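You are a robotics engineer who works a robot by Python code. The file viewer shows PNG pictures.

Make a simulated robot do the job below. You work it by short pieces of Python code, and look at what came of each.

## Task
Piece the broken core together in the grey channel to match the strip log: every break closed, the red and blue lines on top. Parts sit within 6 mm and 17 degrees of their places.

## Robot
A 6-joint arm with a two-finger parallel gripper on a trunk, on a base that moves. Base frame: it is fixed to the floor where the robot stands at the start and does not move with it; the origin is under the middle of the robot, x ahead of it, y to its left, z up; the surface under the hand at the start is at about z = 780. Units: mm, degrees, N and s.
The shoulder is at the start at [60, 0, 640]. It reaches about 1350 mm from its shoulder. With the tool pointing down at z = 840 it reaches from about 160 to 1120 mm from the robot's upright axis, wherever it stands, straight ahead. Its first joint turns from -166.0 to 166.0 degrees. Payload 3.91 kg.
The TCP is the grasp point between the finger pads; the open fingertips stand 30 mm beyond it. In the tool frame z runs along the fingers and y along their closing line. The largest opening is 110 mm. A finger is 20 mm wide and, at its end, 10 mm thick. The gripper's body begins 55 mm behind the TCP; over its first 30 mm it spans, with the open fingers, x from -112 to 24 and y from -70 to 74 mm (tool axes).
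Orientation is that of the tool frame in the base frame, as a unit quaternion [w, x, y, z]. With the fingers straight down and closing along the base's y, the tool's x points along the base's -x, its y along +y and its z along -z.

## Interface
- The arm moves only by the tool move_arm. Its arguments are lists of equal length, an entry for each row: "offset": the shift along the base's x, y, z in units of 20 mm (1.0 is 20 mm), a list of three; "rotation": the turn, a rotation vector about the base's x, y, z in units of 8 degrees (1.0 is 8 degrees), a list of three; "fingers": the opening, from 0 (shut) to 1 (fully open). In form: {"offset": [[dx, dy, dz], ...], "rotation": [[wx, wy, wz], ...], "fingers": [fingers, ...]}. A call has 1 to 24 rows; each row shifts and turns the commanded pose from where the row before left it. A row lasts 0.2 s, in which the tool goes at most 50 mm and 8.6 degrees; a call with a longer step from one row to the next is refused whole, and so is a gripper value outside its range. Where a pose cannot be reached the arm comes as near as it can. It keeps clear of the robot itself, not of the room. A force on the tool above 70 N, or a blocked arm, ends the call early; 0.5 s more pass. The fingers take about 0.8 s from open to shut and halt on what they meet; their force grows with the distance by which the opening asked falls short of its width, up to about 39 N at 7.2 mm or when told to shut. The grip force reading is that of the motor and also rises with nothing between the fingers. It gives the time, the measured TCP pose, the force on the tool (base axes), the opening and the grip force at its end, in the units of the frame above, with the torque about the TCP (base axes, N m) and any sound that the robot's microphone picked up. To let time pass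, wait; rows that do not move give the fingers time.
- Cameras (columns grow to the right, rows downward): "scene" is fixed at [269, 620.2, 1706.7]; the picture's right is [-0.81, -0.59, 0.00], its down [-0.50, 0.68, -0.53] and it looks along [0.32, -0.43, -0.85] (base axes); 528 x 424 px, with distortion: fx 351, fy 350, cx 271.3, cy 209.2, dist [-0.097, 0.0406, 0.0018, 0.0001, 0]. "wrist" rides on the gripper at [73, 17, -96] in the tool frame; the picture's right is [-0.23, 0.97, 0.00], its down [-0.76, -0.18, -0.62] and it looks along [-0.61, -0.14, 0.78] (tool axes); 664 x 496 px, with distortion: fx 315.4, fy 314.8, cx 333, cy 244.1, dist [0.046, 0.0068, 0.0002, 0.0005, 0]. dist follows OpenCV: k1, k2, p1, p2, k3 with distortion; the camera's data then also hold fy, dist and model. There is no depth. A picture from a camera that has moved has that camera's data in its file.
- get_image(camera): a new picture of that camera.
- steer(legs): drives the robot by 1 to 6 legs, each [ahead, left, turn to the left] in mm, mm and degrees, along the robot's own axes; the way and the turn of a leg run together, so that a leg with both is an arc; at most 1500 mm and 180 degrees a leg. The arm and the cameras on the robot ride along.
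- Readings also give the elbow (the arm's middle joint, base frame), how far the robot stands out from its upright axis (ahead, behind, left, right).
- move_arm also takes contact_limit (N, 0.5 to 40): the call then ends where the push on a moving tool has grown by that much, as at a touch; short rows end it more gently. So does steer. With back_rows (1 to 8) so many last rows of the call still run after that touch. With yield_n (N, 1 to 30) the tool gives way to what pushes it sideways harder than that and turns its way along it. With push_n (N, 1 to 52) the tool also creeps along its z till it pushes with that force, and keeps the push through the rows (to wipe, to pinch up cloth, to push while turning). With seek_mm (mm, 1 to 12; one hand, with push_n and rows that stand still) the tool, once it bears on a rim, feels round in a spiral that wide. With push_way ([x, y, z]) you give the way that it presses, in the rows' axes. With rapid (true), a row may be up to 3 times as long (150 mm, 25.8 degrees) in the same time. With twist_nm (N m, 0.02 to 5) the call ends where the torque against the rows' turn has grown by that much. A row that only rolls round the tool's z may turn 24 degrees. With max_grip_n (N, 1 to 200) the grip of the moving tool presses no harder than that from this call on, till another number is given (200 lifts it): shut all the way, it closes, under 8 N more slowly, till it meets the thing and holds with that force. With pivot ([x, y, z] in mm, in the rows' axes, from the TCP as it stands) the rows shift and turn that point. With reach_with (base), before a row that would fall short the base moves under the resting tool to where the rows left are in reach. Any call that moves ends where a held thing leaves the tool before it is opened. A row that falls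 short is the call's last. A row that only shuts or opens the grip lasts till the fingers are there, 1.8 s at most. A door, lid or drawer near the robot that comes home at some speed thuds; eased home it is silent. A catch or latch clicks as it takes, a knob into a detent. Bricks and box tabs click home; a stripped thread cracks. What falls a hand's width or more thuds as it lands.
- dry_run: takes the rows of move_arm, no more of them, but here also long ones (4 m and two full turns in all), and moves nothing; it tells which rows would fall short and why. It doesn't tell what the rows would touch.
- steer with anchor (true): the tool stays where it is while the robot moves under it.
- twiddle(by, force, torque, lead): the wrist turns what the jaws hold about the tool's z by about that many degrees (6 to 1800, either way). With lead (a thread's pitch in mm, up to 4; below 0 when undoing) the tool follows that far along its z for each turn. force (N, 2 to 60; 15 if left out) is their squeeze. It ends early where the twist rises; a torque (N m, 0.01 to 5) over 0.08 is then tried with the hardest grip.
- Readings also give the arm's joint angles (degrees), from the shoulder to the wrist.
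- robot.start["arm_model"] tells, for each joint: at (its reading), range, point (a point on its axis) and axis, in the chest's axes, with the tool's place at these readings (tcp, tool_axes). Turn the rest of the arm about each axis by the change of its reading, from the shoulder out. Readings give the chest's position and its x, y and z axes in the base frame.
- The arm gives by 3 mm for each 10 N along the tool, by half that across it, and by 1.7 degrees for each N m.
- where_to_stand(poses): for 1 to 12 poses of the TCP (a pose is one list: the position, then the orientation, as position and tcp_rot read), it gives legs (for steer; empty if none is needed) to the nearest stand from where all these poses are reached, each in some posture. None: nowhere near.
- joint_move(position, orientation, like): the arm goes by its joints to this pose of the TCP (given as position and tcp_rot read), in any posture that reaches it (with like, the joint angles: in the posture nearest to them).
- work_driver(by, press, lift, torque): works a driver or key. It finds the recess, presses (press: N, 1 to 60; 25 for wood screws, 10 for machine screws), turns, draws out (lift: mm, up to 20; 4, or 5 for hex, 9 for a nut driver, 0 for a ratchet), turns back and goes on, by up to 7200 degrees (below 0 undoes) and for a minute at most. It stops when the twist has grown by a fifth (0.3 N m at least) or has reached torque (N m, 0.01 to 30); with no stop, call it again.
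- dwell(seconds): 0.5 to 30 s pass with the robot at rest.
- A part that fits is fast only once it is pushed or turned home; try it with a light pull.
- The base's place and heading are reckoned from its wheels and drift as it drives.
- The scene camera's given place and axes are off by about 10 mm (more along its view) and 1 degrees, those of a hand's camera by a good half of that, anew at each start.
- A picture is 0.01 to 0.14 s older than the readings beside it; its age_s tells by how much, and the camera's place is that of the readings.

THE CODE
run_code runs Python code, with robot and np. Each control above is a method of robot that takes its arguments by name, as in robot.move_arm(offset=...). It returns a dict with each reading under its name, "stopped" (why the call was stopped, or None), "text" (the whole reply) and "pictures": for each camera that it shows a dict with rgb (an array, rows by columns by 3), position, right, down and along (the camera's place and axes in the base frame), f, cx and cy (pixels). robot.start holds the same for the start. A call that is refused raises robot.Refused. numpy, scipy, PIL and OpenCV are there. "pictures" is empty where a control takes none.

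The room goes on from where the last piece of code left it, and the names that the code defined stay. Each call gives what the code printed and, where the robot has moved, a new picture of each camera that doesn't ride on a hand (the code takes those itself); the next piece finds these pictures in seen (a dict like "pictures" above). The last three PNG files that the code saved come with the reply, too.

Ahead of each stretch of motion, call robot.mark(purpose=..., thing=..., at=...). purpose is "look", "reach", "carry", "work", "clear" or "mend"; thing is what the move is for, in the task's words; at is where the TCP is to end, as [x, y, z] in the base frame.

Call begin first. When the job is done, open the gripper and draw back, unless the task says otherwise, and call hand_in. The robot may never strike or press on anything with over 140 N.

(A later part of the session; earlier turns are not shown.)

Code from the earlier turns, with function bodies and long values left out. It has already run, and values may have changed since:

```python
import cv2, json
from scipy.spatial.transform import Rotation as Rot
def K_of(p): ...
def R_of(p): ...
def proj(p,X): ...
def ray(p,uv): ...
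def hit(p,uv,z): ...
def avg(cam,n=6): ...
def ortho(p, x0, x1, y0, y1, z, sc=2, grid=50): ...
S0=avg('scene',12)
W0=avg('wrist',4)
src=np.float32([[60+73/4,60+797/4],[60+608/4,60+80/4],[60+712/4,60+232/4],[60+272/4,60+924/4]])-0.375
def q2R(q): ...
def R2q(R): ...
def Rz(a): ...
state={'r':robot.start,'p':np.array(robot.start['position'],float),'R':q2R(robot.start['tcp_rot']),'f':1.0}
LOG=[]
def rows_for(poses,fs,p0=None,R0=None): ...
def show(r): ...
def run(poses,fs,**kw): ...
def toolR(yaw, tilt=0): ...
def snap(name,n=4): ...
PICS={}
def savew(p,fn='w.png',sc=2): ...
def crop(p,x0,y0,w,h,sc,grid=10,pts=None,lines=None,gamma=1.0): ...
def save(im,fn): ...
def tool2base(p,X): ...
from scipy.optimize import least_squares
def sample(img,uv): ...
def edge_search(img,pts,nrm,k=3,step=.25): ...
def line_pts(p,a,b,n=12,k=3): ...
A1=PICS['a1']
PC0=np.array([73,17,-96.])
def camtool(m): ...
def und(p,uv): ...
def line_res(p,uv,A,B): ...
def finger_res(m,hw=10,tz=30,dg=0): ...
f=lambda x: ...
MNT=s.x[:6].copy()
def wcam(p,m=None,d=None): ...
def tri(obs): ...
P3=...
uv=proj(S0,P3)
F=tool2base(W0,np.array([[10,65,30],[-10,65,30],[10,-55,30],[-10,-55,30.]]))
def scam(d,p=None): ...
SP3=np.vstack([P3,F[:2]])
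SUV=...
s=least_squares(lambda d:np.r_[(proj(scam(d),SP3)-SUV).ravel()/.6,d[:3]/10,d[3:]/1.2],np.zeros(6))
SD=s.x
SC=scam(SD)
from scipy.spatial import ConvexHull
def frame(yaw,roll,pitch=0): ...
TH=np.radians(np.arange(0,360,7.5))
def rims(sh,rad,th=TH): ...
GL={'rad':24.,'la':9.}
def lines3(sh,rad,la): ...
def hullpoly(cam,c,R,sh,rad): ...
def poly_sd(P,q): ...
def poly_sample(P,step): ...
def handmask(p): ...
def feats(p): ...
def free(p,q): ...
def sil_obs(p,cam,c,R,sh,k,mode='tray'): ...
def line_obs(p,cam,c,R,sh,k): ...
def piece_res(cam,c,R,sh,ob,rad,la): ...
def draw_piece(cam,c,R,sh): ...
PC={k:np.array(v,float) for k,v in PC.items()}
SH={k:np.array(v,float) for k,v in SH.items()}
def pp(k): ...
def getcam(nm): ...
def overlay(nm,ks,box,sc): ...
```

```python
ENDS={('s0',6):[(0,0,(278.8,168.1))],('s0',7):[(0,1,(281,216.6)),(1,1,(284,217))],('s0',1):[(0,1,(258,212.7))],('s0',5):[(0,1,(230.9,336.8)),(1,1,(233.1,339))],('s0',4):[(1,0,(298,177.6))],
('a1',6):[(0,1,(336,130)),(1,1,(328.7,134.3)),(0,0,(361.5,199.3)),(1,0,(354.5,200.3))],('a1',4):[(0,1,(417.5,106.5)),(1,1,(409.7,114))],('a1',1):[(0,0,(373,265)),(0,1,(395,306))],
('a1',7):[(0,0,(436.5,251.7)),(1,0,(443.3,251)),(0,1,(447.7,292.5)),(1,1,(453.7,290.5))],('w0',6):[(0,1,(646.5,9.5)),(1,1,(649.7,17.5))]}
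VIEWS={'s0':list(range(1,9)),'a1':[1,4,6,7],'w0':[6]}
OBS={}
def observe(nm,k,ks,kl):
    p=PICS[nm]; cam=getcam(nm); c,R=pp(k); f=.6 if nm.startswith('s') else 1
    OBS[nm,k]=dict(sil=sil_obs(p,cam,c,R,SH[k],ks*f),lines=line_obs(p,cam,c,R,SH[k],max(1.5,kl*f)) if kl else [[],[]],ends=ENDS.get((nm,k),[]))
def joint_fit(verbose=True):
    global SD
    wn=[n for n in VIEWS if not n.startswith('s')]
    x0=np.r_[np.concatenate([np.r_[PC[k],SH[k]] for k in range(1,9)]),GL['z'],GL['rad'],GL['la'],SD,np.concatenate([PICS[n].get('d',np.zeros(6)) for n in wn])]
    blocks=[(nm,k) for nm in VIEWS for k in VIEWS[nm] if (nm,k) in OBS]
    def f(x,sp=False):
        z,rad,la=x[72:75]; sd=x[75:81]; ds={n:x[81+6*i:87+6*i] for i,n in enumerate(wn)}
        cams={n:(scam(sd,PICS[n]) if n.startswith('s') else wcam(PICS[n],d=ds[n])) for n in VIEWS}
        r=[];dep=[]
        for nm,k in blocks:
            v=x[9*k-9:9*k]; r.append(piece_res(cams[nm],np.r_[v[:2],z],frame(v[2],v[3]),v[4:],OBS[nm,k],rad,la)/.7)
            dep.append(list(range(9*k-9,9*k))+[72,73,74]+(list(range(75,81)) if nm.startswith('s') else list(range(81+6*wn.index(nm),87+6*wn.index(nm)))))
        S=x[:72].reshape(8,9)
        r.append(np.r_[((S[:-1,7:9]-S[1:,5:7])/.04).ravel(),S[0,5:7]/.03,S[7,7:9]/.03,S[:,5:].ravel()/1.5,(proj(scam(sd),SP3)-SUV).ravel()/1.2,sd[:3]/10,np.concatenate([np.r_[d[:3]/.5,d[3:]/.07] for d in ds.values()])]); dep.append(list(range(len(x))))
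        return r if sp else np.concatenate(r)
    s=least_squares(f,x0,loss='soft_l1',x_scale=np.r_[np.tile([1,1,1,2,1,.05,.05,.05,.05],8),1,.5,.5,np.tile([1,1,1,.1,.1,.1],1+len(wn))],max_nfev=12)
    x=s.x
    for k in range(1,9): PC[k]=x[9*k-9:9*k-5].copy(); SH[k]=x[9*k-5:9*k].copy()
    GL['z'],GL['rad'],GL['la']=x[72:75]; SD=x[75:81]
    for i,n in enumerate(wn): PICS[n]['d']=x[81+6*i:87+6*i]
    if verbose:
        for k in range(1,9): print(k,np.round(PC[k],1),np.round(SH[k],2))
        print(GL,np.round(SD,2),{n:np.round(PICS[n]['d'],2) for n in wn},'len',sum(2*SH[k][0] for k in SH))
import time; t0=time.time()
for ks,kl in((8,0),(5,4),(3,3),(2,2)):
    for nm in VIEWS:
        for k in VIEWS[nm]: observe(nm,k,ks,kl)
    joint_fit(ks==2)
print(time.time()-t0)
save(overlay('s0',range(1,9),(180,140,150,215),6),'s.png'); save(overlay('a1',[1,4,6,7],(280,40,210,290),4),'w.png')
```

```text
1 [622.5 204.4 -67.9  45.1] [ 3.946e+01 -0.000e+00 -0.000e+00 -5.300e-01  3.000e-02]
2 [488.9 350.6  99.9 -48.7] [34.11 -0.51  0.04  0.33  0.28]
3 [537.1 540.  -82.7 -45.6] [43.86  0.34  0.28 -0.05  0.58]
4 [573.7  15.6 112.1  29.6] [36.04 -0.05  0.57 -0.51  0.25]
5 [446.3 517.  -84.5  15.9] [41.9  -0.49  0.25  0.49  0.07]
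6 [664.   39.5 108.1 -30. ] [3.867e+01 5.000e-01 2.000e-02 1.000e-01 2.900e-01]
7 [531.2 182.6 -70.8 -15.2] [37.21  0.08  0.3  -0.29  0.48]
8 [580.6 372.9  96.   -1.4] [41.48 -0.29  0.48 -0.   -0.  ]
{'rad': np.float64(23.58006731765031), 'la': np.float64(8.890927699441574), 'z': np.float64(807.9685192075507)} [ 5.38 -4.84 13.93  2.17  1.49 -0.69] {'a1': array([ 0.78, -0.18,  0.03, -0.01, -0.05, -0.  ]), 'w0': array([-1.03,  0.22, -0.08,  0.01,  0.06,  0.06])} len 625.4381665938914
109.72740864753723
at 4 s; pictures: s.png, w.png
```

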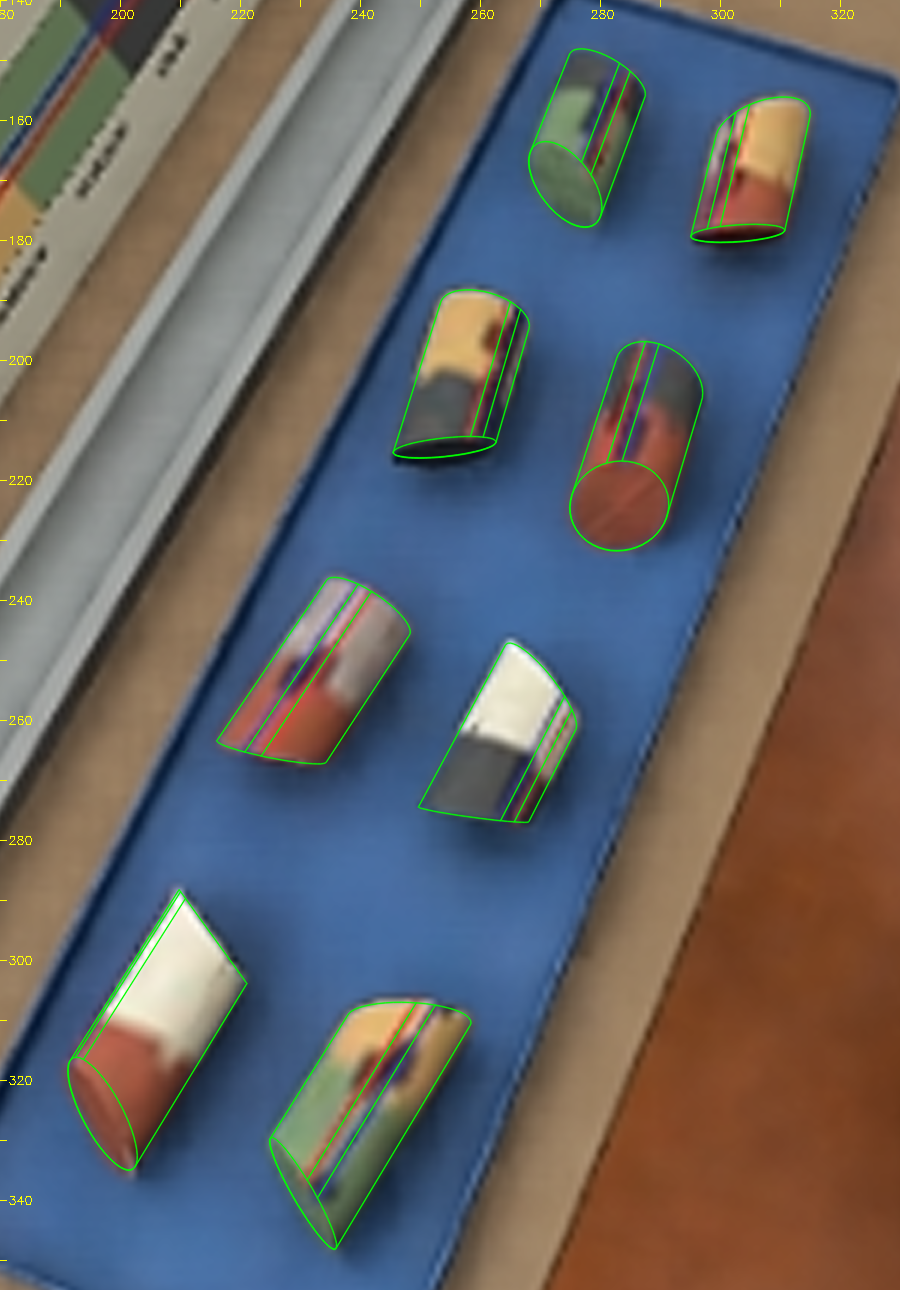

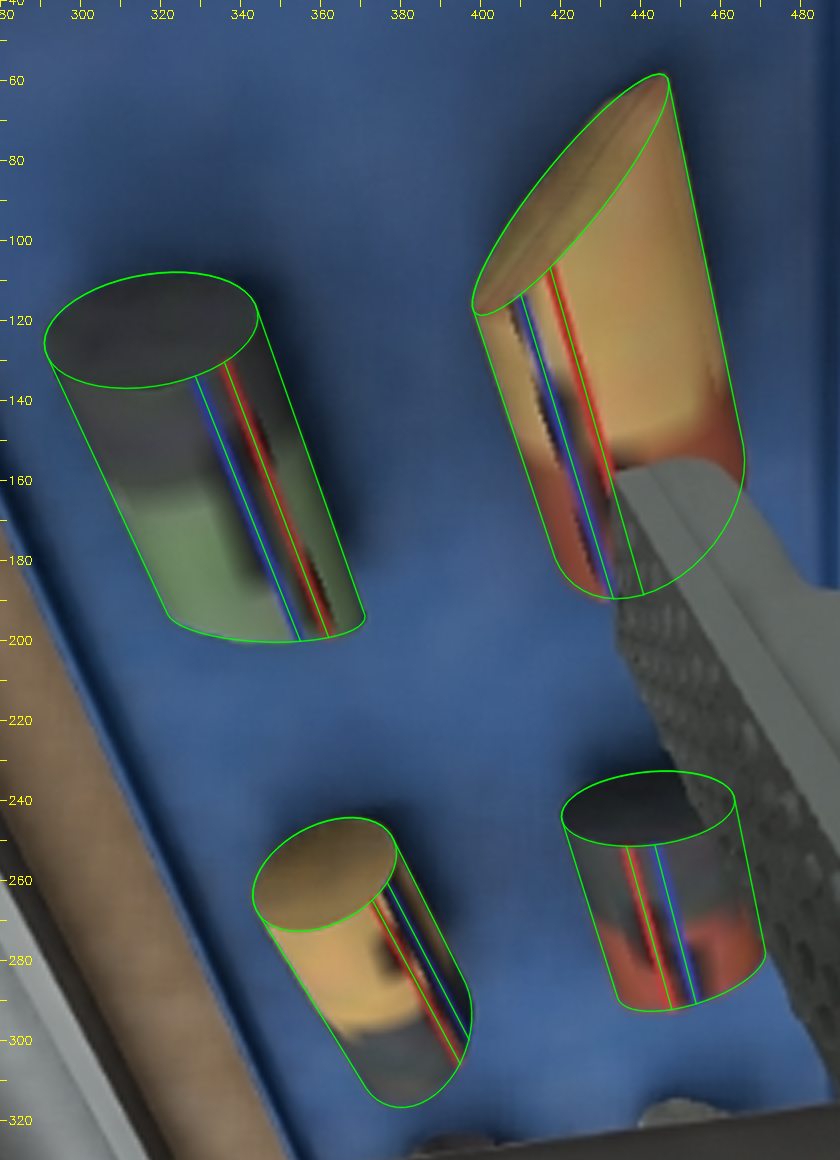

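```python
c0=getcam('w0');c1=getcam('a1');cs=getcam('s0')
for nm,a,b in [('rim',(522.3,160),(166.3,43.8)),('plbot',(514,152.8),(176.5,39.5)),('pltop',(528,166.5),(156,45.5))]:
    X,e=tri([(c0,a),(c1,b)]); print(nm,np.round(X,1),e)
CE={}
for key,nm,a,b in [('no','a1',(168,47),(315,330)),('ni','a1',(156,50),(226,197)),('fi','a1',(106,68),(204,213)),('fo','a1',(94,72),(199,222)),('nb','a1',(178,43),(323,332)),
                   ('no','w0',(526,158.7),(660,106)),('ni','w0',(532,164),(660,116)),('fi','w0',(566,182.3),(660,149.5)),('fo','w0',(572,187.5),(660,157.7))]:
    q,st=line_pts(PICS[nm],a,b,14,2.5); CE[key,nm]=q[st>10]
for (key,nm),q in CE.items():
    X=hit(getcam(nm),q,801.3 if key!='nb' else 780); A=np.polyfit(X[:,1],X[:,0],1); print(key,nm,'x at y=0',round(A[1],1),'ang',round(np.degrees(np.arctan(-A[0])),2),'yrange',X[:,1].min().round(),X[:,1].max().round(), 'res',np.std(X[:,0]-np.polyval(A,X[:,1])).round(2))
print(hit(c1,[(69.7,61),(78,72.3),(156,45.5),(149,33.5)],817.9))
save(crop(S0,135,275,50,45,22,grid=5),'s.png');save(crop(S0,235,110,40,35,22,grid=5),'s1.png')
```

```text
rim [789.6 -59.4 801.8] [0.5, 0.5]
plbot [789.5 -59.8 780.3] [0.3, 0.3]
pltop [790.3 -60.2 818.3] [0.6, 0.6]
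no a1 x at y=0 776.3 ang 12.8 yrange -57.0 316.0 res 0.07
ni a1 x at y=0 788.2 ang 12.4 yrange -55.0 -23.0 res 0.09
fi a1 x at y=0 834.4 ang 12.82 yrange -44.0 98.0 res 0.05
fo a1 x at y=0 845.9 ang 12.76 yrange -42.0 109.0 res 0.08
nb a1 x at y=0 775.5 ang 12.83 yrange -58.0 351.0 res 0.16
no w0 x at y=0 777.0 ang 12.64 yrange -55.0 69.0 res 0.07
ni w0 x at y=0 788.4 ang 12.78 yrange -47.0 73.0 res 0.14
fi w0 x at y=0 835.2 ang 12.7 yrange -2.0 88.0 res 0.08
fo w0 x at y=0 846.8 ang 12.65 yrange 6.0 92.0 res 0.13
[[857.47049176 -51.86081712 817.9       ]
 [855.88271483 -44.51362061 817.9       ]
 [789.87473148 -60.0551563  817.9       ]
 [791.70268771 -67.2357259  817.9       ]]
at 4 s; pictures: s.png, s1.png
```

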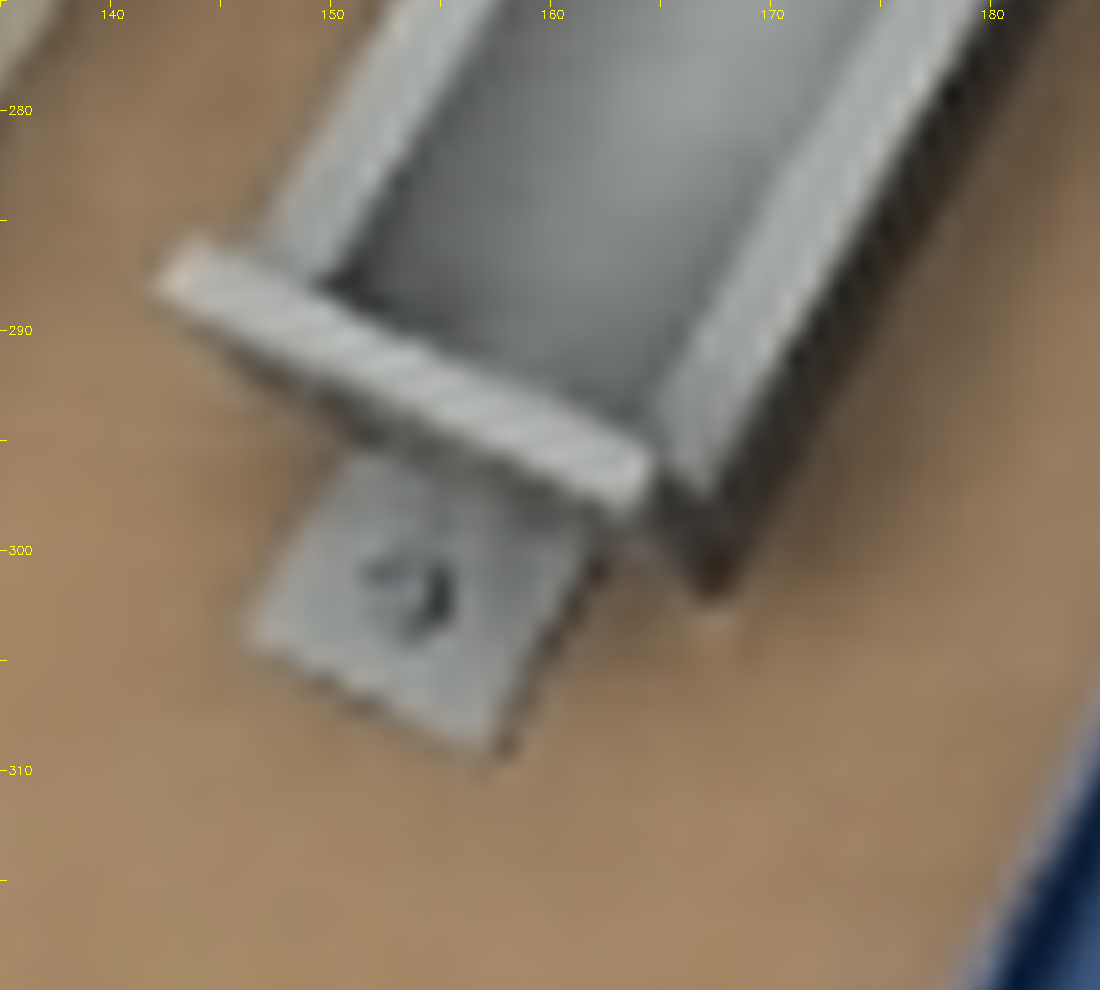

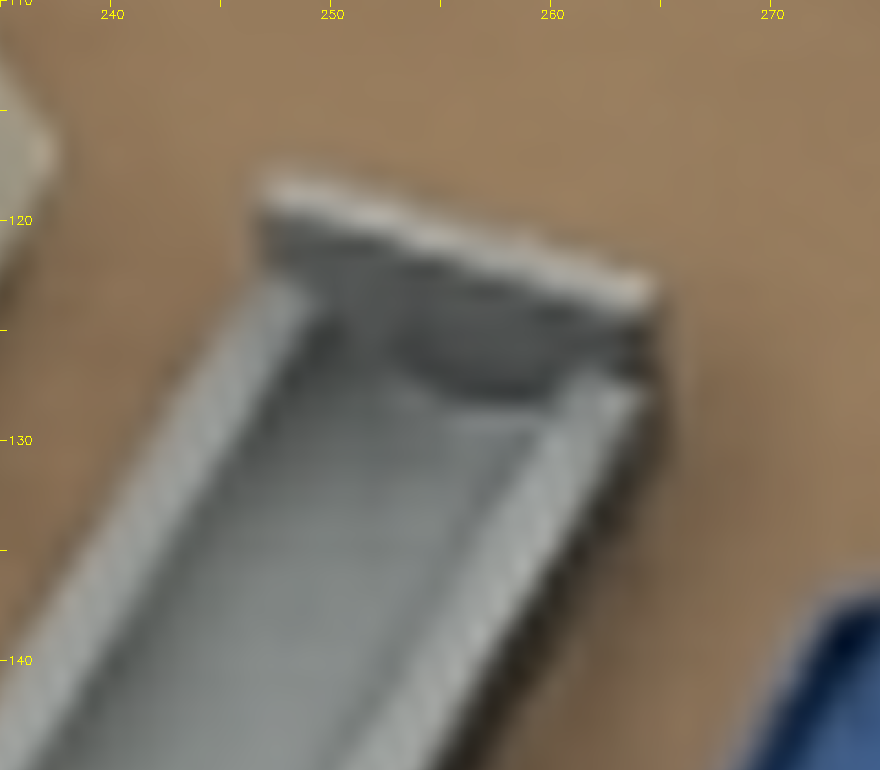

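```python
ct=camtool(MNT)
def hitplane(c,uv,ax,val):
    d=ray(c,uv); t=(val-c['position'][ax])/d[:,ax]; return c['position']+d*t[:,None]
pts=[(433,158.5),(442,156.5),(450,154.3),(457,155),(462,158.5),(468,166),(475,177),(481,184.5),(486,187),(500,187),(520,208),(588,287)]
X=hitplane(ct,pts,0,9.7); X[:,1]-=41.05+.38; print(np.round(X[:,1:],1))
print('body edge',hitplane(ct,[(35,383),(330,337),(660,297)],2,-55))
cs=getcam('s0')
E0=np.array([822.9,-52.3,0]); EU=np.array([-np.sin(np.radians(12.75)),np.cos(np.radians(12.75)),0]); EV=np.cross([0,0,1],EU)
def ch(X): X=np.atleast_2d(X)-E0; return np.c_[X@EU,X@EV,X[:,2]]
print(np.round(ch(hit(cs,[(143.7,285.8),(142,288),(164.8,295.8),(163.3,298.3)],818)),1))
print(np.round(ch(hit(cs,[(246.8,119.5),(264.5,124.3)],818)),1))
print('board',np.round(ch(hit(cs,src[[2,3]],780)),1))
for z in (860,880,900,920): print(z,np.round(ch(hit(cs,src[[0,1]],z)),1))
```

```text
[[  0.1  29. ]
 [  3.5  29. ]
 [  6.6  29.4]
 [  8.6  27.6]
 [  9.3  24. ]
 [  9.4  17.5]
 [  9.    9.2]
 [  9.    3.9]
 [  9.8   1.9]
 [ 13.3   0.4]
 [ 13.7 -11.9]
 [ 13.3 -41.9]]
body edge [[ 22.6814074  -53.81821757 -55.        ]
 [ 22.60979515   4.03699347 -55.        ]
 [ 22.09320966  53.46402992 -55.        ]]
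[[651.3 -34.5 818. ]
 [658.3 -35.4 818. ]
 [651.9  32.  818. ]
 [659.2  31.8 818. ]]
[[ 3.30e+00 -3.18e+01  8.18e+02]
 [ 2.00e-01  3.42e+01  8.18e+02]]
board [[-24.8 -84.4 780. ]
 [676.3 -86.4 780. ]]
860 [[ 666.5 -221.2  860. ]
 [ -92.8 -215.7  860. ]]
880 [[ 669.  -207.1  880. ]
 [ -72.7 -201.7  880. ]]
900 [[ 671.4 -192.9  900. ]
 [ -52.6 -187.7  900. ]]
920 [[ 673.9 -178.8  920. ]
 [ -32.5 -173.7  920. ]]
at 4 s; pictures: none, as the robot has not moved
```

```python
from scipy.spatial.transform import Slerp
from scipy.special import comb
RX180=Rot.from_euler('x',180,degrees=True)
GL['rad']=23.7
CH=dict(L=651.,zax=811.5,yaw=102.75)
POSE={k:pp(k) for k in range(1,9)}   # current pose of each piece
def boxpts(x,y,z,st=4):
    g=[np.linspace(a,b,max(2,int(abs(b-a)/st)+1)) for a,b in(x,y,z)]; P=np.stack(np.meshgrid(*g),-1).reshape(-1,3)
    on=np.zeros(len(P),bool)
    for i,(a,b) in enumerate((x,y,z)): on|=np.isclose(P[:,i],a)|np.isclose(P[:,i],b)
    return P[on]
BODY=np.vstack([boxpts((-112,24),(-70,74),(-85,-55),7),boxpts((50,100),(-8,42),(-125,-78),8),boxpts((-120,60),(-80,80),(-200,-86),20)])
FING=np.vstack([boxpts((-10,10),(0,10),(2,30),3.3),boxpts((-10,10),(0,14),(-45,2),4.5),boxpts((-13,13),(-2,19),(-55,-43),5)])
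def handpts(gw): return np.vstack([FING+[0,gw/2,0],(FING+[0,gw/2,0])*[1,-1,1]]),BODY
def sd_piece(X,c,R,sh):
    L=R.inv().apply(X-c); r=np.hypot(L[:,1],L[:,2])-23.8
    a=np.maximum((L[:,0]-sh[0]-sh[1]*L[:,1]-sh[2]*L[:,2])/np.sqrt(1+sh[1]**2+sh[2]**2),(-L[:,0]-sh[0]+sh[3]*L[:,1]+sh[4]*L[:,2])/np.sqrt(1+sh[3]**2+sh[4]**2))
    return np.maximum(r,a)
def sd_box(C,lo,hi):
    d=np.maximum(np.array(lo)-C,C-np.array(hi)); return np.linalg.norm(np.clip(d,0,None),axis=1)+np.minimum(d.max(1),0)
def sd_world(X,skip=()):
    C=ch(X); out={}
    out['floor']=X[:,2]-(GL['z']-23.8)
    out['chan']=np.maximum(sd_box(C,[-8,-34,700],[CH['L']+8,34,801.5]),25.8-np.hypot(C[:,1],C[:,2]-CH['zax']-2))
    out['plates']=np.minimum(sd_box(C,[-8,-34,700],[0,34,818.3]),sd_box(C,[CH['L'],-34,700],[CH['L']+8,34,818.3]))
    out['trayrim']=np.minimum(sd_box(C,[-20,77,700],[720,86,794]),sd_box(C,[-20,277,700],[720,290,794]))
    out['board']=np.maximum(((C[:,1]+85)+(C[:,2]-780)*.6)/1.166,C[:,2]-930)
    for k,(c,R) in POSE.items():
        if k not in skip: out['p%d'%k]=sd_piece(X,c,R,SH[k])
    return out
def check(poses,fs,held=None,skip=(),thr=12):
    if np.isscalar(fs): fs=[fs]*len(poses)
    best={}; prev=(state['p'],state['R'],state['f']) if 'from' not in state else state['from']
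    for i,((P,Q),f) in enumerate(zip(poses,fs)):
        for a in(.33,.66,1):
            Pm=prev[0]+(P-prev[0])*a; Qm=Rot.from_rotvec((Q*prev[1].inv()).as_rotvec()*a)*prev[1]
            gw=47 if held else 110*(prev[2]+(f-prev[2])*a)
            fg,bd=handpts(gw); sets={'fing':fg,'body':bd}
            if held:
                k,hc,hR=held; t,b=rims(SH[k],23.8); sets['held']=hc+hR.apply(np.vstack([t+(b-t)*u for u in np.linspace(0,1,7)]))
            for sn,X in sets.items():
                for on,d in sd_world(Pm+Qm.apply(X),tuple(skip)+((held[0],) if held else ())).items():
                    m=d.min()
                    if m<best.get((sn,on),(thr,))[0]: best[sn,on]=(round(float(m),1),i)
        prev=(P,Q,f)
    print('clear',best,'rows',len(poses)); return best
def bez(C,u):
    C=np.array(C,float);n=len(C)-1; return sum(comb(n,i)*((1-u)**(n-i)*u**i)[:,None]*C[i] for i in range(n+1))
def sstep(u,a,b):
    t=np.clip((u-a)/(b-a),0,1); return t*t*(3-2*t)*.5+t*.5
def timed(P,Rs,v=45,w=8.2,v0=10,v1=8,acc=11):
    # resample a dense path into rows with eased ends
    dp=np.linalg.norm(np.diff(P,axis=0),axis=1); da=np.degrees((Rs[1:]*Rs[:-1].inv()).magnitude())
    ds=np.maximum(dp,da*v/w)+1e-9; s=np.r_[0,np.cumsum(ds)]; sm=(s[1:]+s[:-1])/2
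    vv=np.minimum(v,np.minimum(np.sqrt(v0**2+2*acc*sm),np.sqrt(v1**2+2*acc*(s[-1]-sm))))
    t=np.r_[0,np.cumsum(ds/vv)]; n=int(np.ceil(t[-1])); ii=np.interp(np.linspace(0,t[-1],n+1)[1:],t,np.arange(len(P)))
    ii=np.clip(ii,0,len(P)-1); sl=Slerp(np.arange(len(P)),Rs)
    return [(np.array([np.interp(i,np.arange(len(P)),P[:,j]) for j in range(3)]),sl(i)) for i in ii],ii/(len(P)-1)
def ypr(Rt):
    y,p,r=(Rt*RX180.inv()).as_euler('ZYX',degrees=True); return np.array([(y+90+45)%360-90-45+ (360 if (y+135)%360-135<0 else 0),p,r])  # yaw in 0..360, start pose = 180
def tR(y,p,r): return Rot.from_euler('ZYX',np.c_[y,p,r] if np.ndim(y) else [y,p,r],degrees=True)*RX180
def path(ctrl,R1,ya=(0,1),ra=(0,1),p0=None,R0=None,**kw):
    p0=state['p'] if p0 is None else p0; R0=state['R'] if R0 is None else R0
    u=np.linspace(0,1,301); P=bez([p0]+list(ctrl),u); a=ypr(R0); b=ypr(R1)
    Rs=tR(a[0]+(b[0]-a[0])*sstep(u,*ya),a[1]+(b[1]-a[1])*sstep(u,*ra),a[2]+(b[2]-a[2])*sstep(u,*ra))
    return timed(P,Rs,**kw)
def grasp_pose(k,tilt,d,back=0,ds=0):
    c,R=POSE[k]; yaw=R.as_euler('ZYX',degrees=True)[0]; Rt=tR(yaw,0,tilt)
    return c+Rt.apply([ds,0,-(30-d)-back]),Rt
# keep the commanded pose by dead reckoning, and log the readings against it
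state['p']=PICS['a1']['tpe']+PICS['a1']['d'][:3]; state['R']=toolR(100); state['f']=.75
ERR=[]
def run(poses,fs,**kw):
    if np.isscalar(fs): fs=[fs]*len(poses)
    r=robot.move_arm(**rows_for(poses,fs),**kw); state['r']=r; state['f']=fs[-1]
    pm=np.array(r['position'],float); Rm=q2R(r['tcp_rot'])
    e=pm-poses[-1][0]; print(' err',np.round(e,1),np.round((Rm*poses[-1][1].inv()).as_rotvec(degrees=True),2))
    if r['stopped']: state['p']=pm; state['R']=Rm
    else: state['p']=np.array(poses[-1][0],float); state['R']=poses[-1][1]; ERR.append(e)
    show(r); LOG.append(r); return r
def snap(name,n=4):
    p=avg('wrist',n); p['tp']=np.array(state['r']['position'],float); p['tR']=q2R(state['r']['tcp_rot']); p['gw']=state['r']['grip_width']
    p['tpc']=p['position']-p['tR'].apply(PC0); p['tpe']=(p['tp']+p['tpc'])/2; p['cmd']=(state['p'].copy(),state['R']); PICS[name]=p
    print(name,'read-cmd',np.round(p['tp']-state['p'],1),'cam-cmd',np.round(p['tpc']-state['p'],1)); return p
print(ypr(state['R']))
Pg,Rg=grasp_pose(1,34,4,back=55); print(Pg,ypr(Rg))
poses,us=path([state['p']+[-15,90,-20],Pg-Rg.apply([0,0,50]),Pg],Rg,ya=(0,.7),ra=(.1,.9))
fs=list(.75+(55/110-.75)*sstep(us,.2,.8))
check(poses,fs); print(robot.dry_run(**rows_for(poses,fs))['text'])
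state['from']=(Pg,Rg,.5); check([grasp_pose(1,34,4,back=b) for b in(40,25,10,0)],54/110); del state['from']
```

```text
[280.   0.   0.]
[580.49872573 187.30840992 875.12056258] [2.92117528e+02 1.27222187e-14 3.40000000e+01]
clear {} rows 9
every row is in reach
clear {('fing', 'p1'): (3.2, 3), ('fing', 'floor'): (-0.2, 3), ('body', 'p7'): (4.6, 3), ('fing', 'p7'): (11.5, 3)} rows 4
at 4 s; pictures: scene
```

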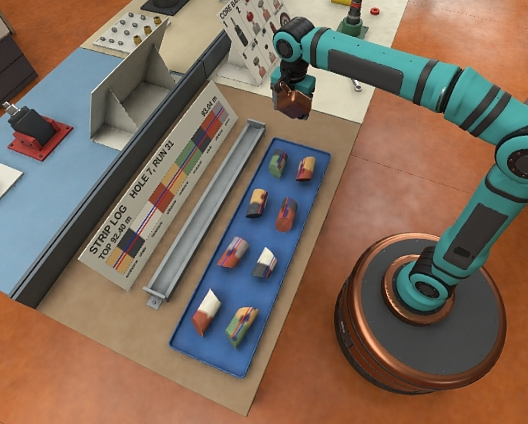

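```python
fs=list(.75+(64/110-.75)*sstep(us,.2,.8))
check(poses,fs)
robot.mark(purpose='reach',thing='first core piece (sandstone/shale)',at=grasp_pose(1,34,4)[0].round(1).tolist())
r=run(poses,fs); p=snap('a2')
save(overlay('a2',[1,7,2,8],(0,0,664,400),2),'w.png'); savew(p,'w2.png')
```

```text
clear {('fing', 'p7'): (11.3, 8)} rows 9
 err [-3.1 -0.   0.5] [ 0.2   0.38 -0.13]
t 6.5 pos [577.4, 187.3, 875.6] F [-0.6, 1.3, 0.0] T [0.0, 0.02, 0.02] w 64.0 0.1 stop None j [-19.3, -12.7, 0.0, 126.7, 3.3, 32.1, -94.9]
a2 read-cmd [-3.1 -0.   0.5] cam-cmd [-4.7  0.6  2.6]
at 6 s; pictures: scene, w.png, w2.png
```

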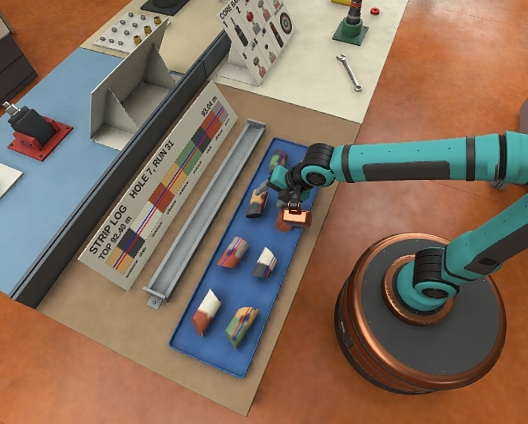

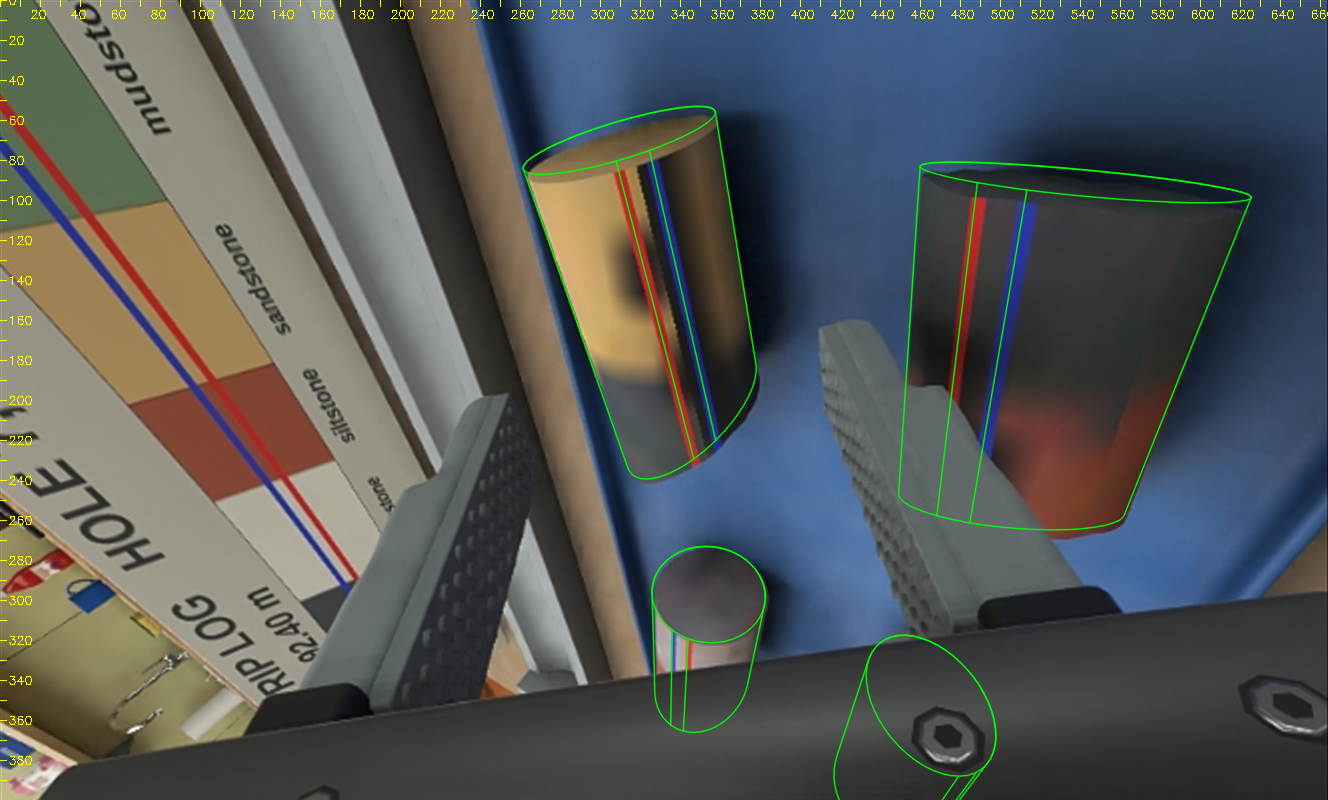

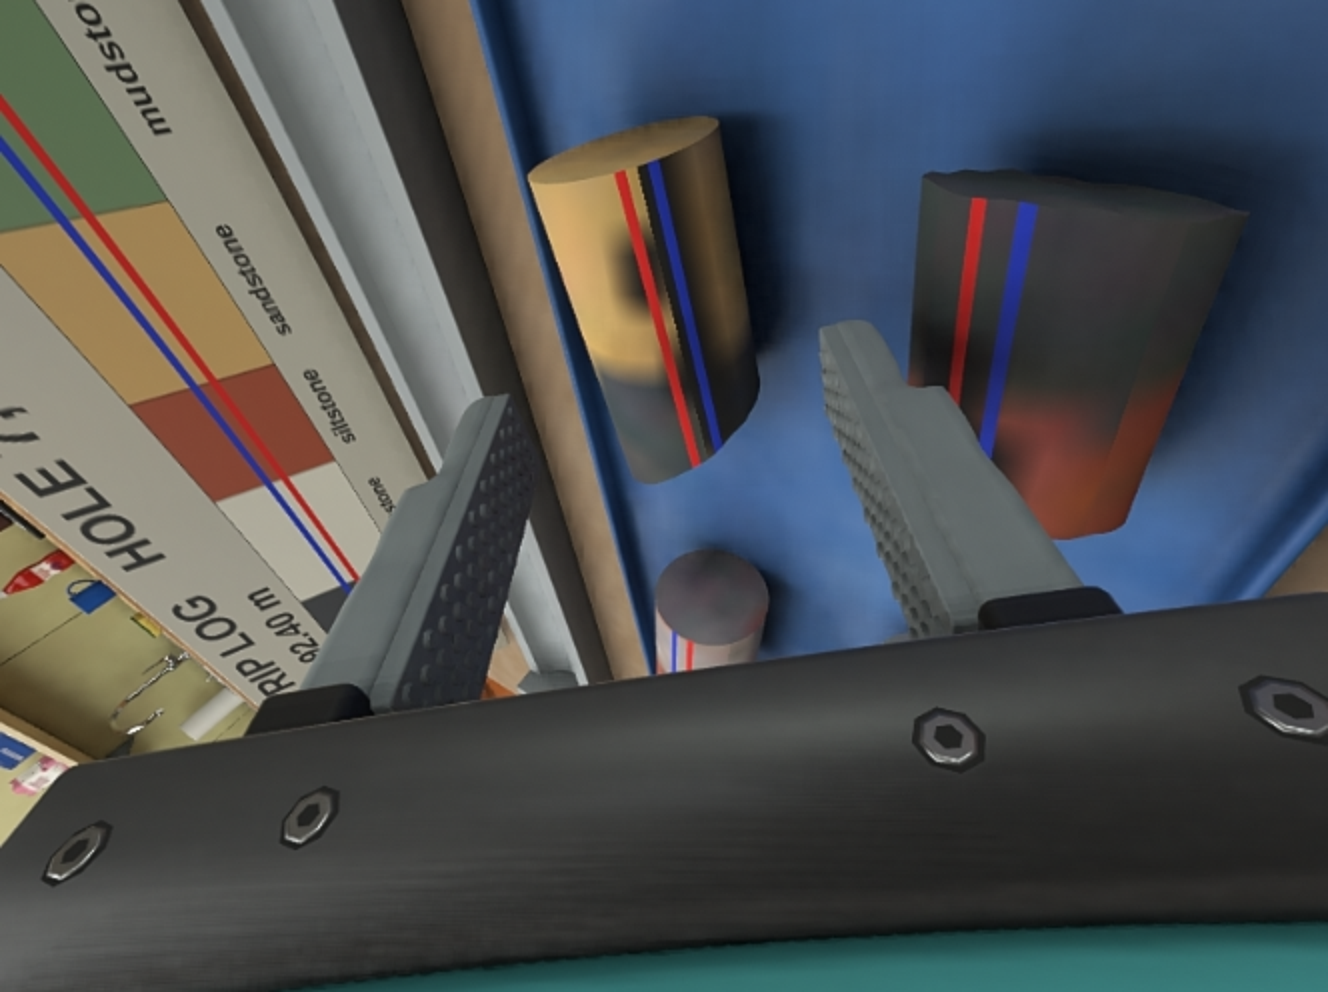

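```python
import scipy.sparse as sps
FIXLOG=[]
def joint_fit(verbose=True,sp_=.8,nfev=15):
    global SD,MNT
    wn=[n for n in VIEWS if not n.startswith('s')]
    x0=np.r_[np.concatenate([np.r_[PC[k],SH[k]] for k in range(1,9)]),GL['z'],GL['rad'],GL['la'],SD,MNT,np.concatenate([PICS[n].get('d',np.zeros(6)) for n in wn])]
    blocks=[(nm,k) for nm in VIEWS for k in VIEWS[nm] if (nm,k) in OBS]; o=87
    def f(x,sp=False):
        z,rad,la=x[72:75]; sd=x[75:81]; m=x[81:87]; ds={n:x[o+6*i:o+6+6*i] for i,n in enumerate(wn)}
        cams={n:(scam(sd,PICS[n]) if n.startswith('s') else wcam(PICS[n],m=m,d=ds[n])) for n in VIEWS}
        r=[];dep=[]
        for nm,k in blocks:
            v=x[9*k-9:9*k]; r.append(piece_res(cams[nm],np.r_[v[:2],z],frame(v[2],v[3]),v[4:],OBS[nm,k],rad,la)/(.7 if nm[0]=='s' else 1.))
            dep.append(list(range(9*k-9,9*k))+[72,73,74]+(list(range(75,81)) if nm.startswith('s') else list(range(81,87))+list(range(o+6*wn.index(nm),o+6+6*wn.index(nm)))))
        S=x[:72].reshape(8,9)
        for k in range(7): r.append((S[k,7:9]-S[k+1,5:7])/.03); dep.append([9*k+7,9*k+8,9*k+14,9*k+15])
        r.append(S[0,5:7]/.01); dep.append([5,6]); r.append(S[7,7:9]/.01); dep.append([70,71])
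        r.append(np.r_[(proj(scam(sd),SP3)-SUV).ravel()/1.2,sd[:3]/10]); dep.append(list(range(75,81)))
        for j in range(6): r.append((m[j:j+1]-MNT0[j])/(.4 if j<3 else .15)); dep.append([81+j])
        for i,n in enumerate(wn):
            for j in range(6): r.append(ds[n][j:j+1]/(sp_ if j<3 else .12)); dep.append([o+6*i+j])
        if sp:
            J=sps.lil_matrix((sum(map(len,r)),len(x)),dtype=int); a=0
            for rr,dd in zip(r,dep): J[a:a+len(rr),dd]=1; a+=len(rr)
            return J
        return np.concatenate(r)
    from scipy.optimize._numdiff import approx_derivative, group_columns
    Jp=f(x0,True).tocsc(); gr=group_columns(Jp)
    s=least_squares(f,x0,jac=lambda x:approx_derivative(f,x,method='2-point',abs_step=1e-4,sparsity=(Jp,gr)).toarray(),loss='soft_l1',x_scale='jac',max_nfev=nfev)
    x=s.x
    for k in range(1,9): PC[k]=x[9*k-9:9*k-5].copy(); SH[k]=x[9*k-5:9*k].copy()
    GL['z'],GL['rad'],GL['la']=map(float,x[72:75]); SD=x[75:81]; MNT=x[81:87]
    for i,n in enumerate(wn): PICS[n]['d']=x[o+6*i:o+6+6*i]
    if verbose:
        np.set_printoptions(suppress=True,linewidth=160)
        for k in range(1,9): print(k,np.round(PC[k],1),np.round(SH[k],2))
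        print(GL,'SD',np.round(SD,2),'M',np.round(MNT,2),'len',sum(2*SH[k][0] for k in SH))
        for n in wn: print(n,np.round(PICS[n]['d'],2))
MNT0=MNT.copy()
VIEWS['a2']=[1,7,8]
ENDS['a2',1]=[(0,0,(310.2,85.3)),(1,0,(326,81)),(0,1,(348,233.3)),(1,1,(359,224.5))]
ENDS['a2',7]=[(0,0,(489.5,98.7)),(1,0,(513.5,101.7))]
PC[3][3]=-58
t0=time.time()
for ks,kl in((7,5),(3,3),(2,2)):
    for k in VIEWS['a2']: observe('a2',k,ks,kl)
    OBS['s0',3]['lines']=[[],[]]
    joint_fit(ks==2)
print(time.time()-t0)
save(overlay('a2',[1,7,8],(240,40,400,310),3),'w.png')
def in_tool(nm,k):
    p=PICS[nm]; d=p.get('d',np.zeros(6)); tp=p['tpe']+d[:3]; Rt=Rot.from_rotvec(d[3:],degrees=True)*p['tR']; c,R=pp(k)
    return Rt.inv().apply(c-tp),Rt.inv()*R,tp,Rt
c,R,tp,Rt=in_tool('a2',1); print(c,(RX180*R).as_euler('ZYX',degrees=True),tp-state['p'])
```

```text
1 [622.1 205.  -68.1  45.3] [39.41 -0.    0.   -0.49  0.01]
2 [488.6 350.3  99.9 -48.4] [35.27 -0.48  0.01  0.27  0.34]
3 [536.4 541.1 -82.9 -57.3] [44.7   0.27  0.34 -0.07  0.56]
4 [573.4  15.6 112.3  29.3] [35.81 -0.07  0.56 -0.51  0.24]
5 [445.8 517.1 -84.5  15.9] [41.89 -0.49  0.24  0.49  0.07]
6 [663.9  39.6 108.  -29.9] [38.58  0.5   0.03  0.1   0.29]
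7 [530.9 183.  -70.8 -14.8] [37.05  0.11  0.29 -0.28  0.48]
8 [579.9 372.7  95.9  -0.8] [41.88 -0.29  0.48 -0.    0.01]
{'rad': 23.691134340969445, 'la': 8.767607704307787, 'z': 807.794689540633} SD [ 5.   -4.53 13.68  2.15  1.51 -0.66] M [-4.2  -1.78  8.1  -0.09 -0.18  0.09] len 629.1769738192428
a1 [ 0.29  0.29  0.4   0.04 -0.05  0.  ]
w0 [-0.57  0.34  0.04  0.04  0.06  0.06]
a2 [ 0.4  -0.78 -0.4   0.07 -0.   -0.01]
37.31016302108765
[ 0.53262873 -2.42658834 83.95140513] [ 0.18675541 -0.34123768 11.51765227] [-3.52174834 -0.48100395  1.13218855]
at 6 s; pictures: w.png
```

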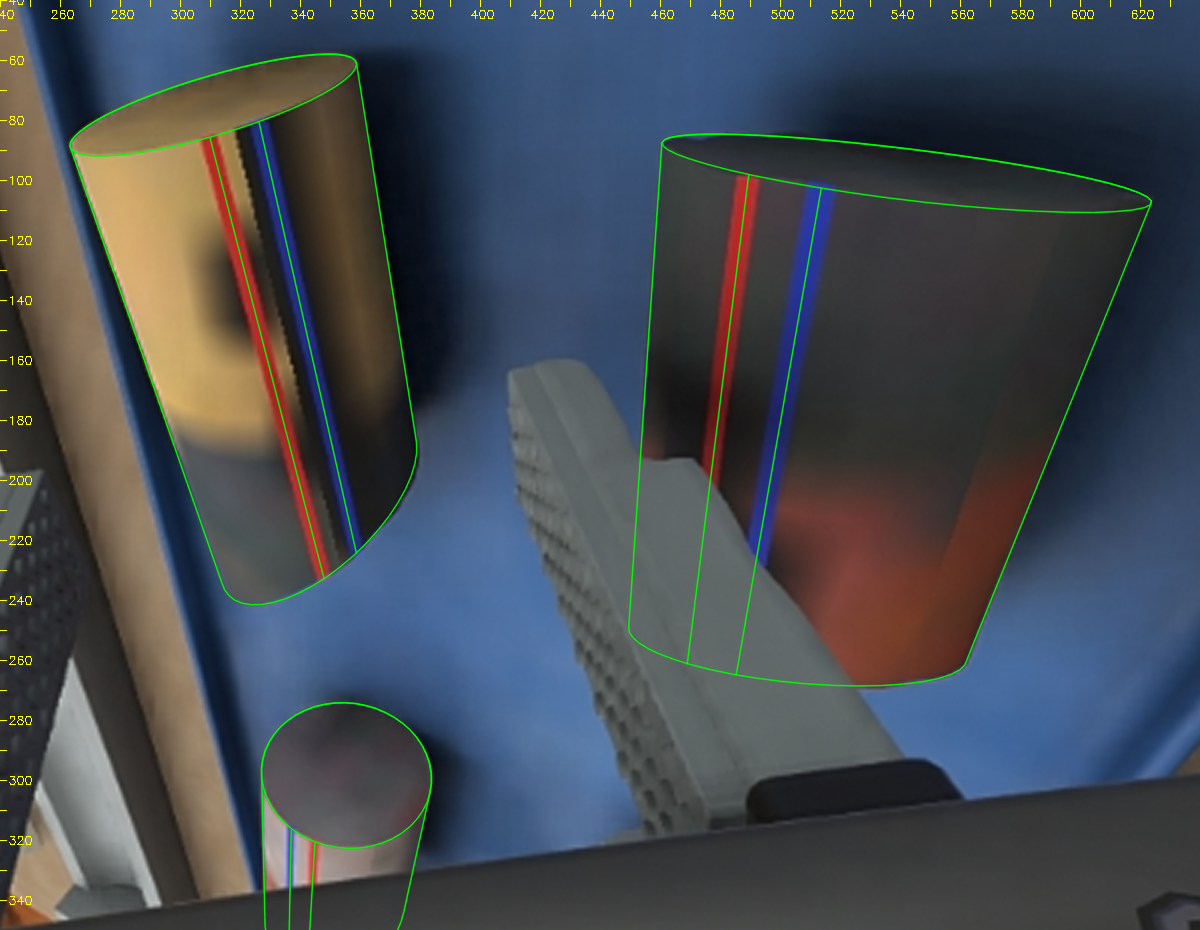

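```python
POSE={k:pp(k) for k in range(1,9)}
state['p']=tp; state['R']=Rt
def line(P1,R1,fr):
    p0,R0=state['p'],state['R']; w=(R1*R0.inv()).as_rotvec()
    return [(p0+(P1-p0)*a,Rot.from_rotvec(w*a)*R0) for a in fr]
Pg,Rg=grasp_pose(1,34,4,back=9)
poses=line(Pg,Rg,[.25,.6,.88,1]); fs=[60/110,58/110,58/110,58/110]
check(poses,fs)
r=run(poses,fs); p=snap('a3')
def fit_tool(nm,k,c0,R0,mode='tray',ends=(),its=((6,5),(3,3),(2,2)),pitchw=.3,use_sil=True,yprior=None,shape=False):
    p=PICS[nm]; cam=camtool(MNT); c=c0.copy(); R=R0; sh=SH[k].copy()
    for ks,kl in its:
        ob=dict(sil=sil_obs(p,cam,c,R,sh,ks,mode) if use_sil else [],lines=line_obs(p,cam,c,R,sh,kl),ends=list(ends))
        def f(x):
            r=[piece_res(cam,c0+x[:3],R0*Rot.from_rotvec(x[3:6],degrees=True),sh+(x[6:11] if shape else 0),ob,GL['rad'],GL['la']),x[:3]/5,[x[3]/10,x[4]/pitchw,x[5]/3]]
            if shape: r.append(x[6:11]/[1,.02,.02,.02,.02])
            if yprior is not None: r.append([(c0[1]+x[1]-yprior)/.2])
            return np.concatenate(r)
        s=least_squares(f,np.zeros(11 if shape else 6),loss='soft_l1',x_scale='jac'); c=c0+s.x[:3]; R=R0*Rot.from_rotvec(s.x[3:6],degrees=True)
    print('in tool',np.round(c,2),'ypr',np.round((RX180*R).as_euler('ZYX',degrees=True),2),'n',len(ob['sil']),[len(l) for l in ob['lines']],'med',np.median(np.abs(s.fun)).round(2))
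    return c,R,crop(p,130,0,460,340,3,lines=draw_piece(cam,c,R,sh))
c,R,tp,Rt=in_tool('a3',1); print(c)
c,R,im=fit_tool('a3',1,c,R); save(im,'w.png')
```

```text
clear {('fing', 'p7'): (9.5, 1), ('fing', 'p1'): (5.6, 3), ('fing', 'floor'): (6.1, 3)} rows 4
 err [ 0.2  0.7 -3. ] [-0.41 -0.52  0.07]
t 7.7 pos [604.2, 198.4, 833.8] F [0.0, 0.2, -0.2] T [0.04, 0.02, 0.0] w 58.2 0.1 stop None j [-19.7, -8.0, 0.0, 127.4, 1.9, 26.1, -93.9]
a3 read-cmd [ 0.2  0.7 -3. ] cam-cmd [ 0.4  1.9 -3. ]
[ 0.86951058 -0.82617345 32.05480314]
in tool [-0.19  0.06 33.24] ypr [-0.37  0.54 10.76] n 145 [14, 14] med 0.1
at 8 s; pictures: scene, w.png
```

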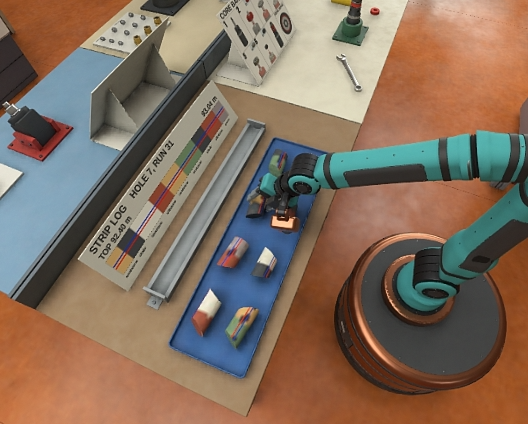

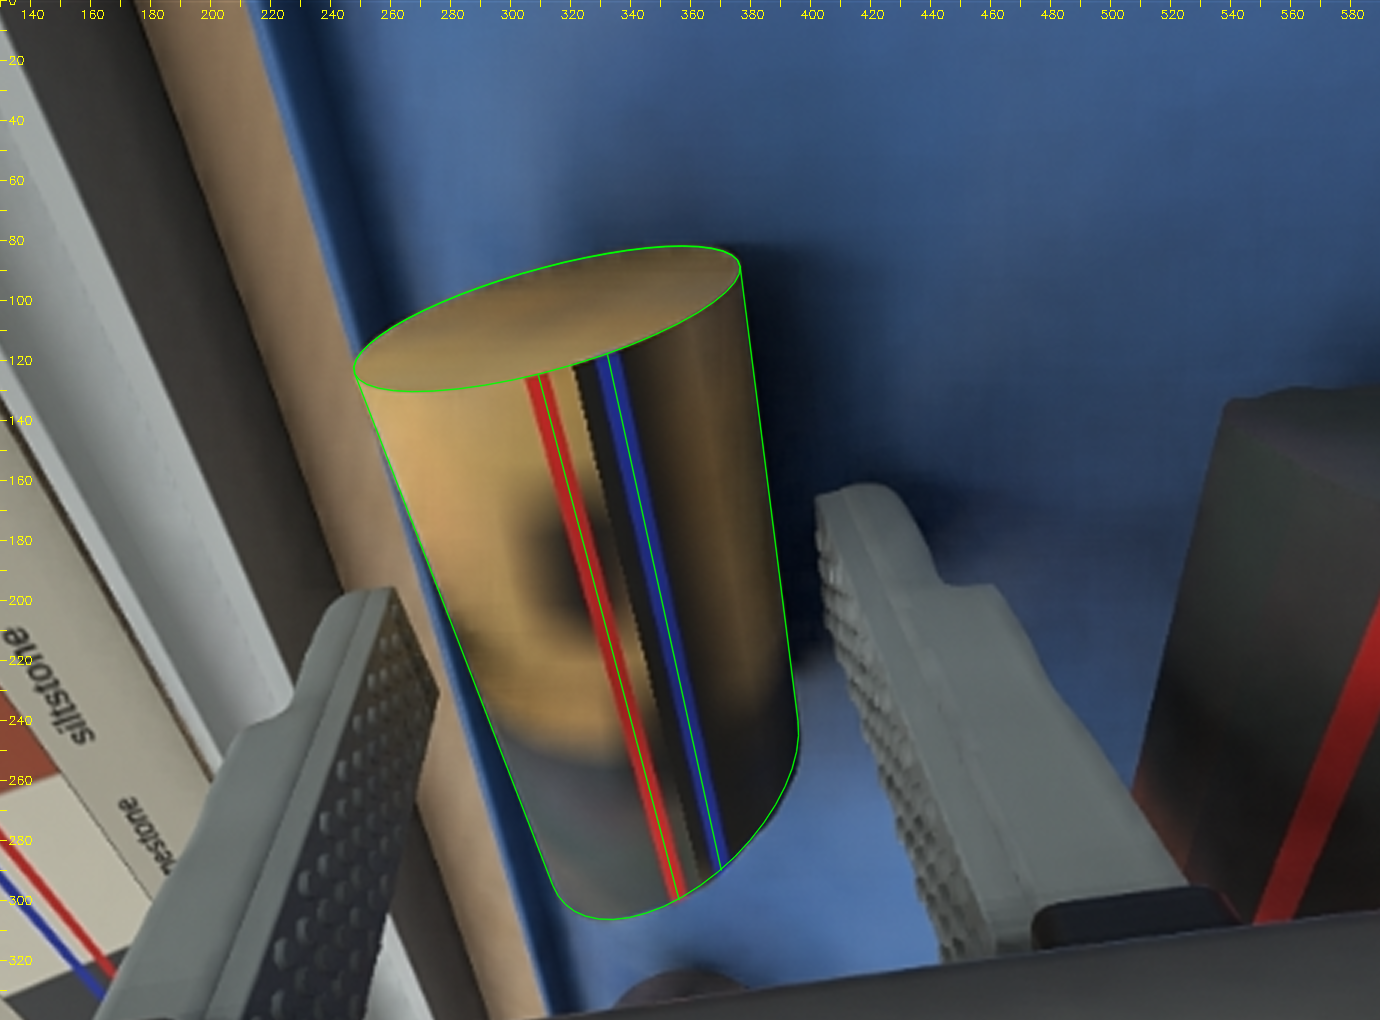

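```python
state['p']=tp; state['R']=Rt
Pg=state['p']+state['R'].apply([0,0,33.24-26]); Rg=state['R']
poses=line(Pg,Rg,[.6,1,1]); fs=[54/110,54/110,0]
r=run(poses,fs); print(r['text']); p=snap('a4')
c1,R1,im=fit_tool('a4',1,np.array([-.2,0,26.]),R,its=((4,4),(2,2),(2,2))); save(im,'w.png')
```

```text
err [ 0.4 -0.1  2.8] [ 0.01 -0.18  0.08]
t 9.7 pos [608.5, 200.4, 830.6] F [-0.7, 1.1, 2.3] T [-0.03, -0.07, -0.07] w 46.9 39.3 stop None j [-19.8, -7.5, 0.0, 127.4, 1.8, 25.5, -93.8]
clock: 9.7
position: [608.5, 200.4, 830.6]
tcp_rot: [-0.243, 0.793, -0.532, 0.17]
wrist_force: [-0.7, 1.1, 2.3]
wrist_torque: [-0.03, -0.07, -0.07]
grip_width: 46.9
gripper_force: 39.3
joint angles: [-19.8, -7.5, 0.0, 127.4, 1.8, 25.5, -93.8]
elbow: [29.5, -11.3, 1234.6]
joints allow a turn about the tool's z of: [260.0, -80.0]
robot x, y, heading: [1.8, -1.2, -0.1]
stands out: [653.0, 305.0, 305.0, 305.0]
chest position: [60.6, 0.4, 638.5]
chest axes: [[1.0, 0.0, -0.0021], [0.0, 1.0, -0.0005], [0.0021, 0.0005, 1.0]]
a4 read-cmd [ 0.4 -0.1  2.8] cam-cmd [-0.5  0.2  2.2]
in tool [ 0.79 -0.18 27.87] ypr [-0.27  0.67 10.62] n 110 [14, 13] med 0.12
at 10 s; pictures: scene, w.png
```

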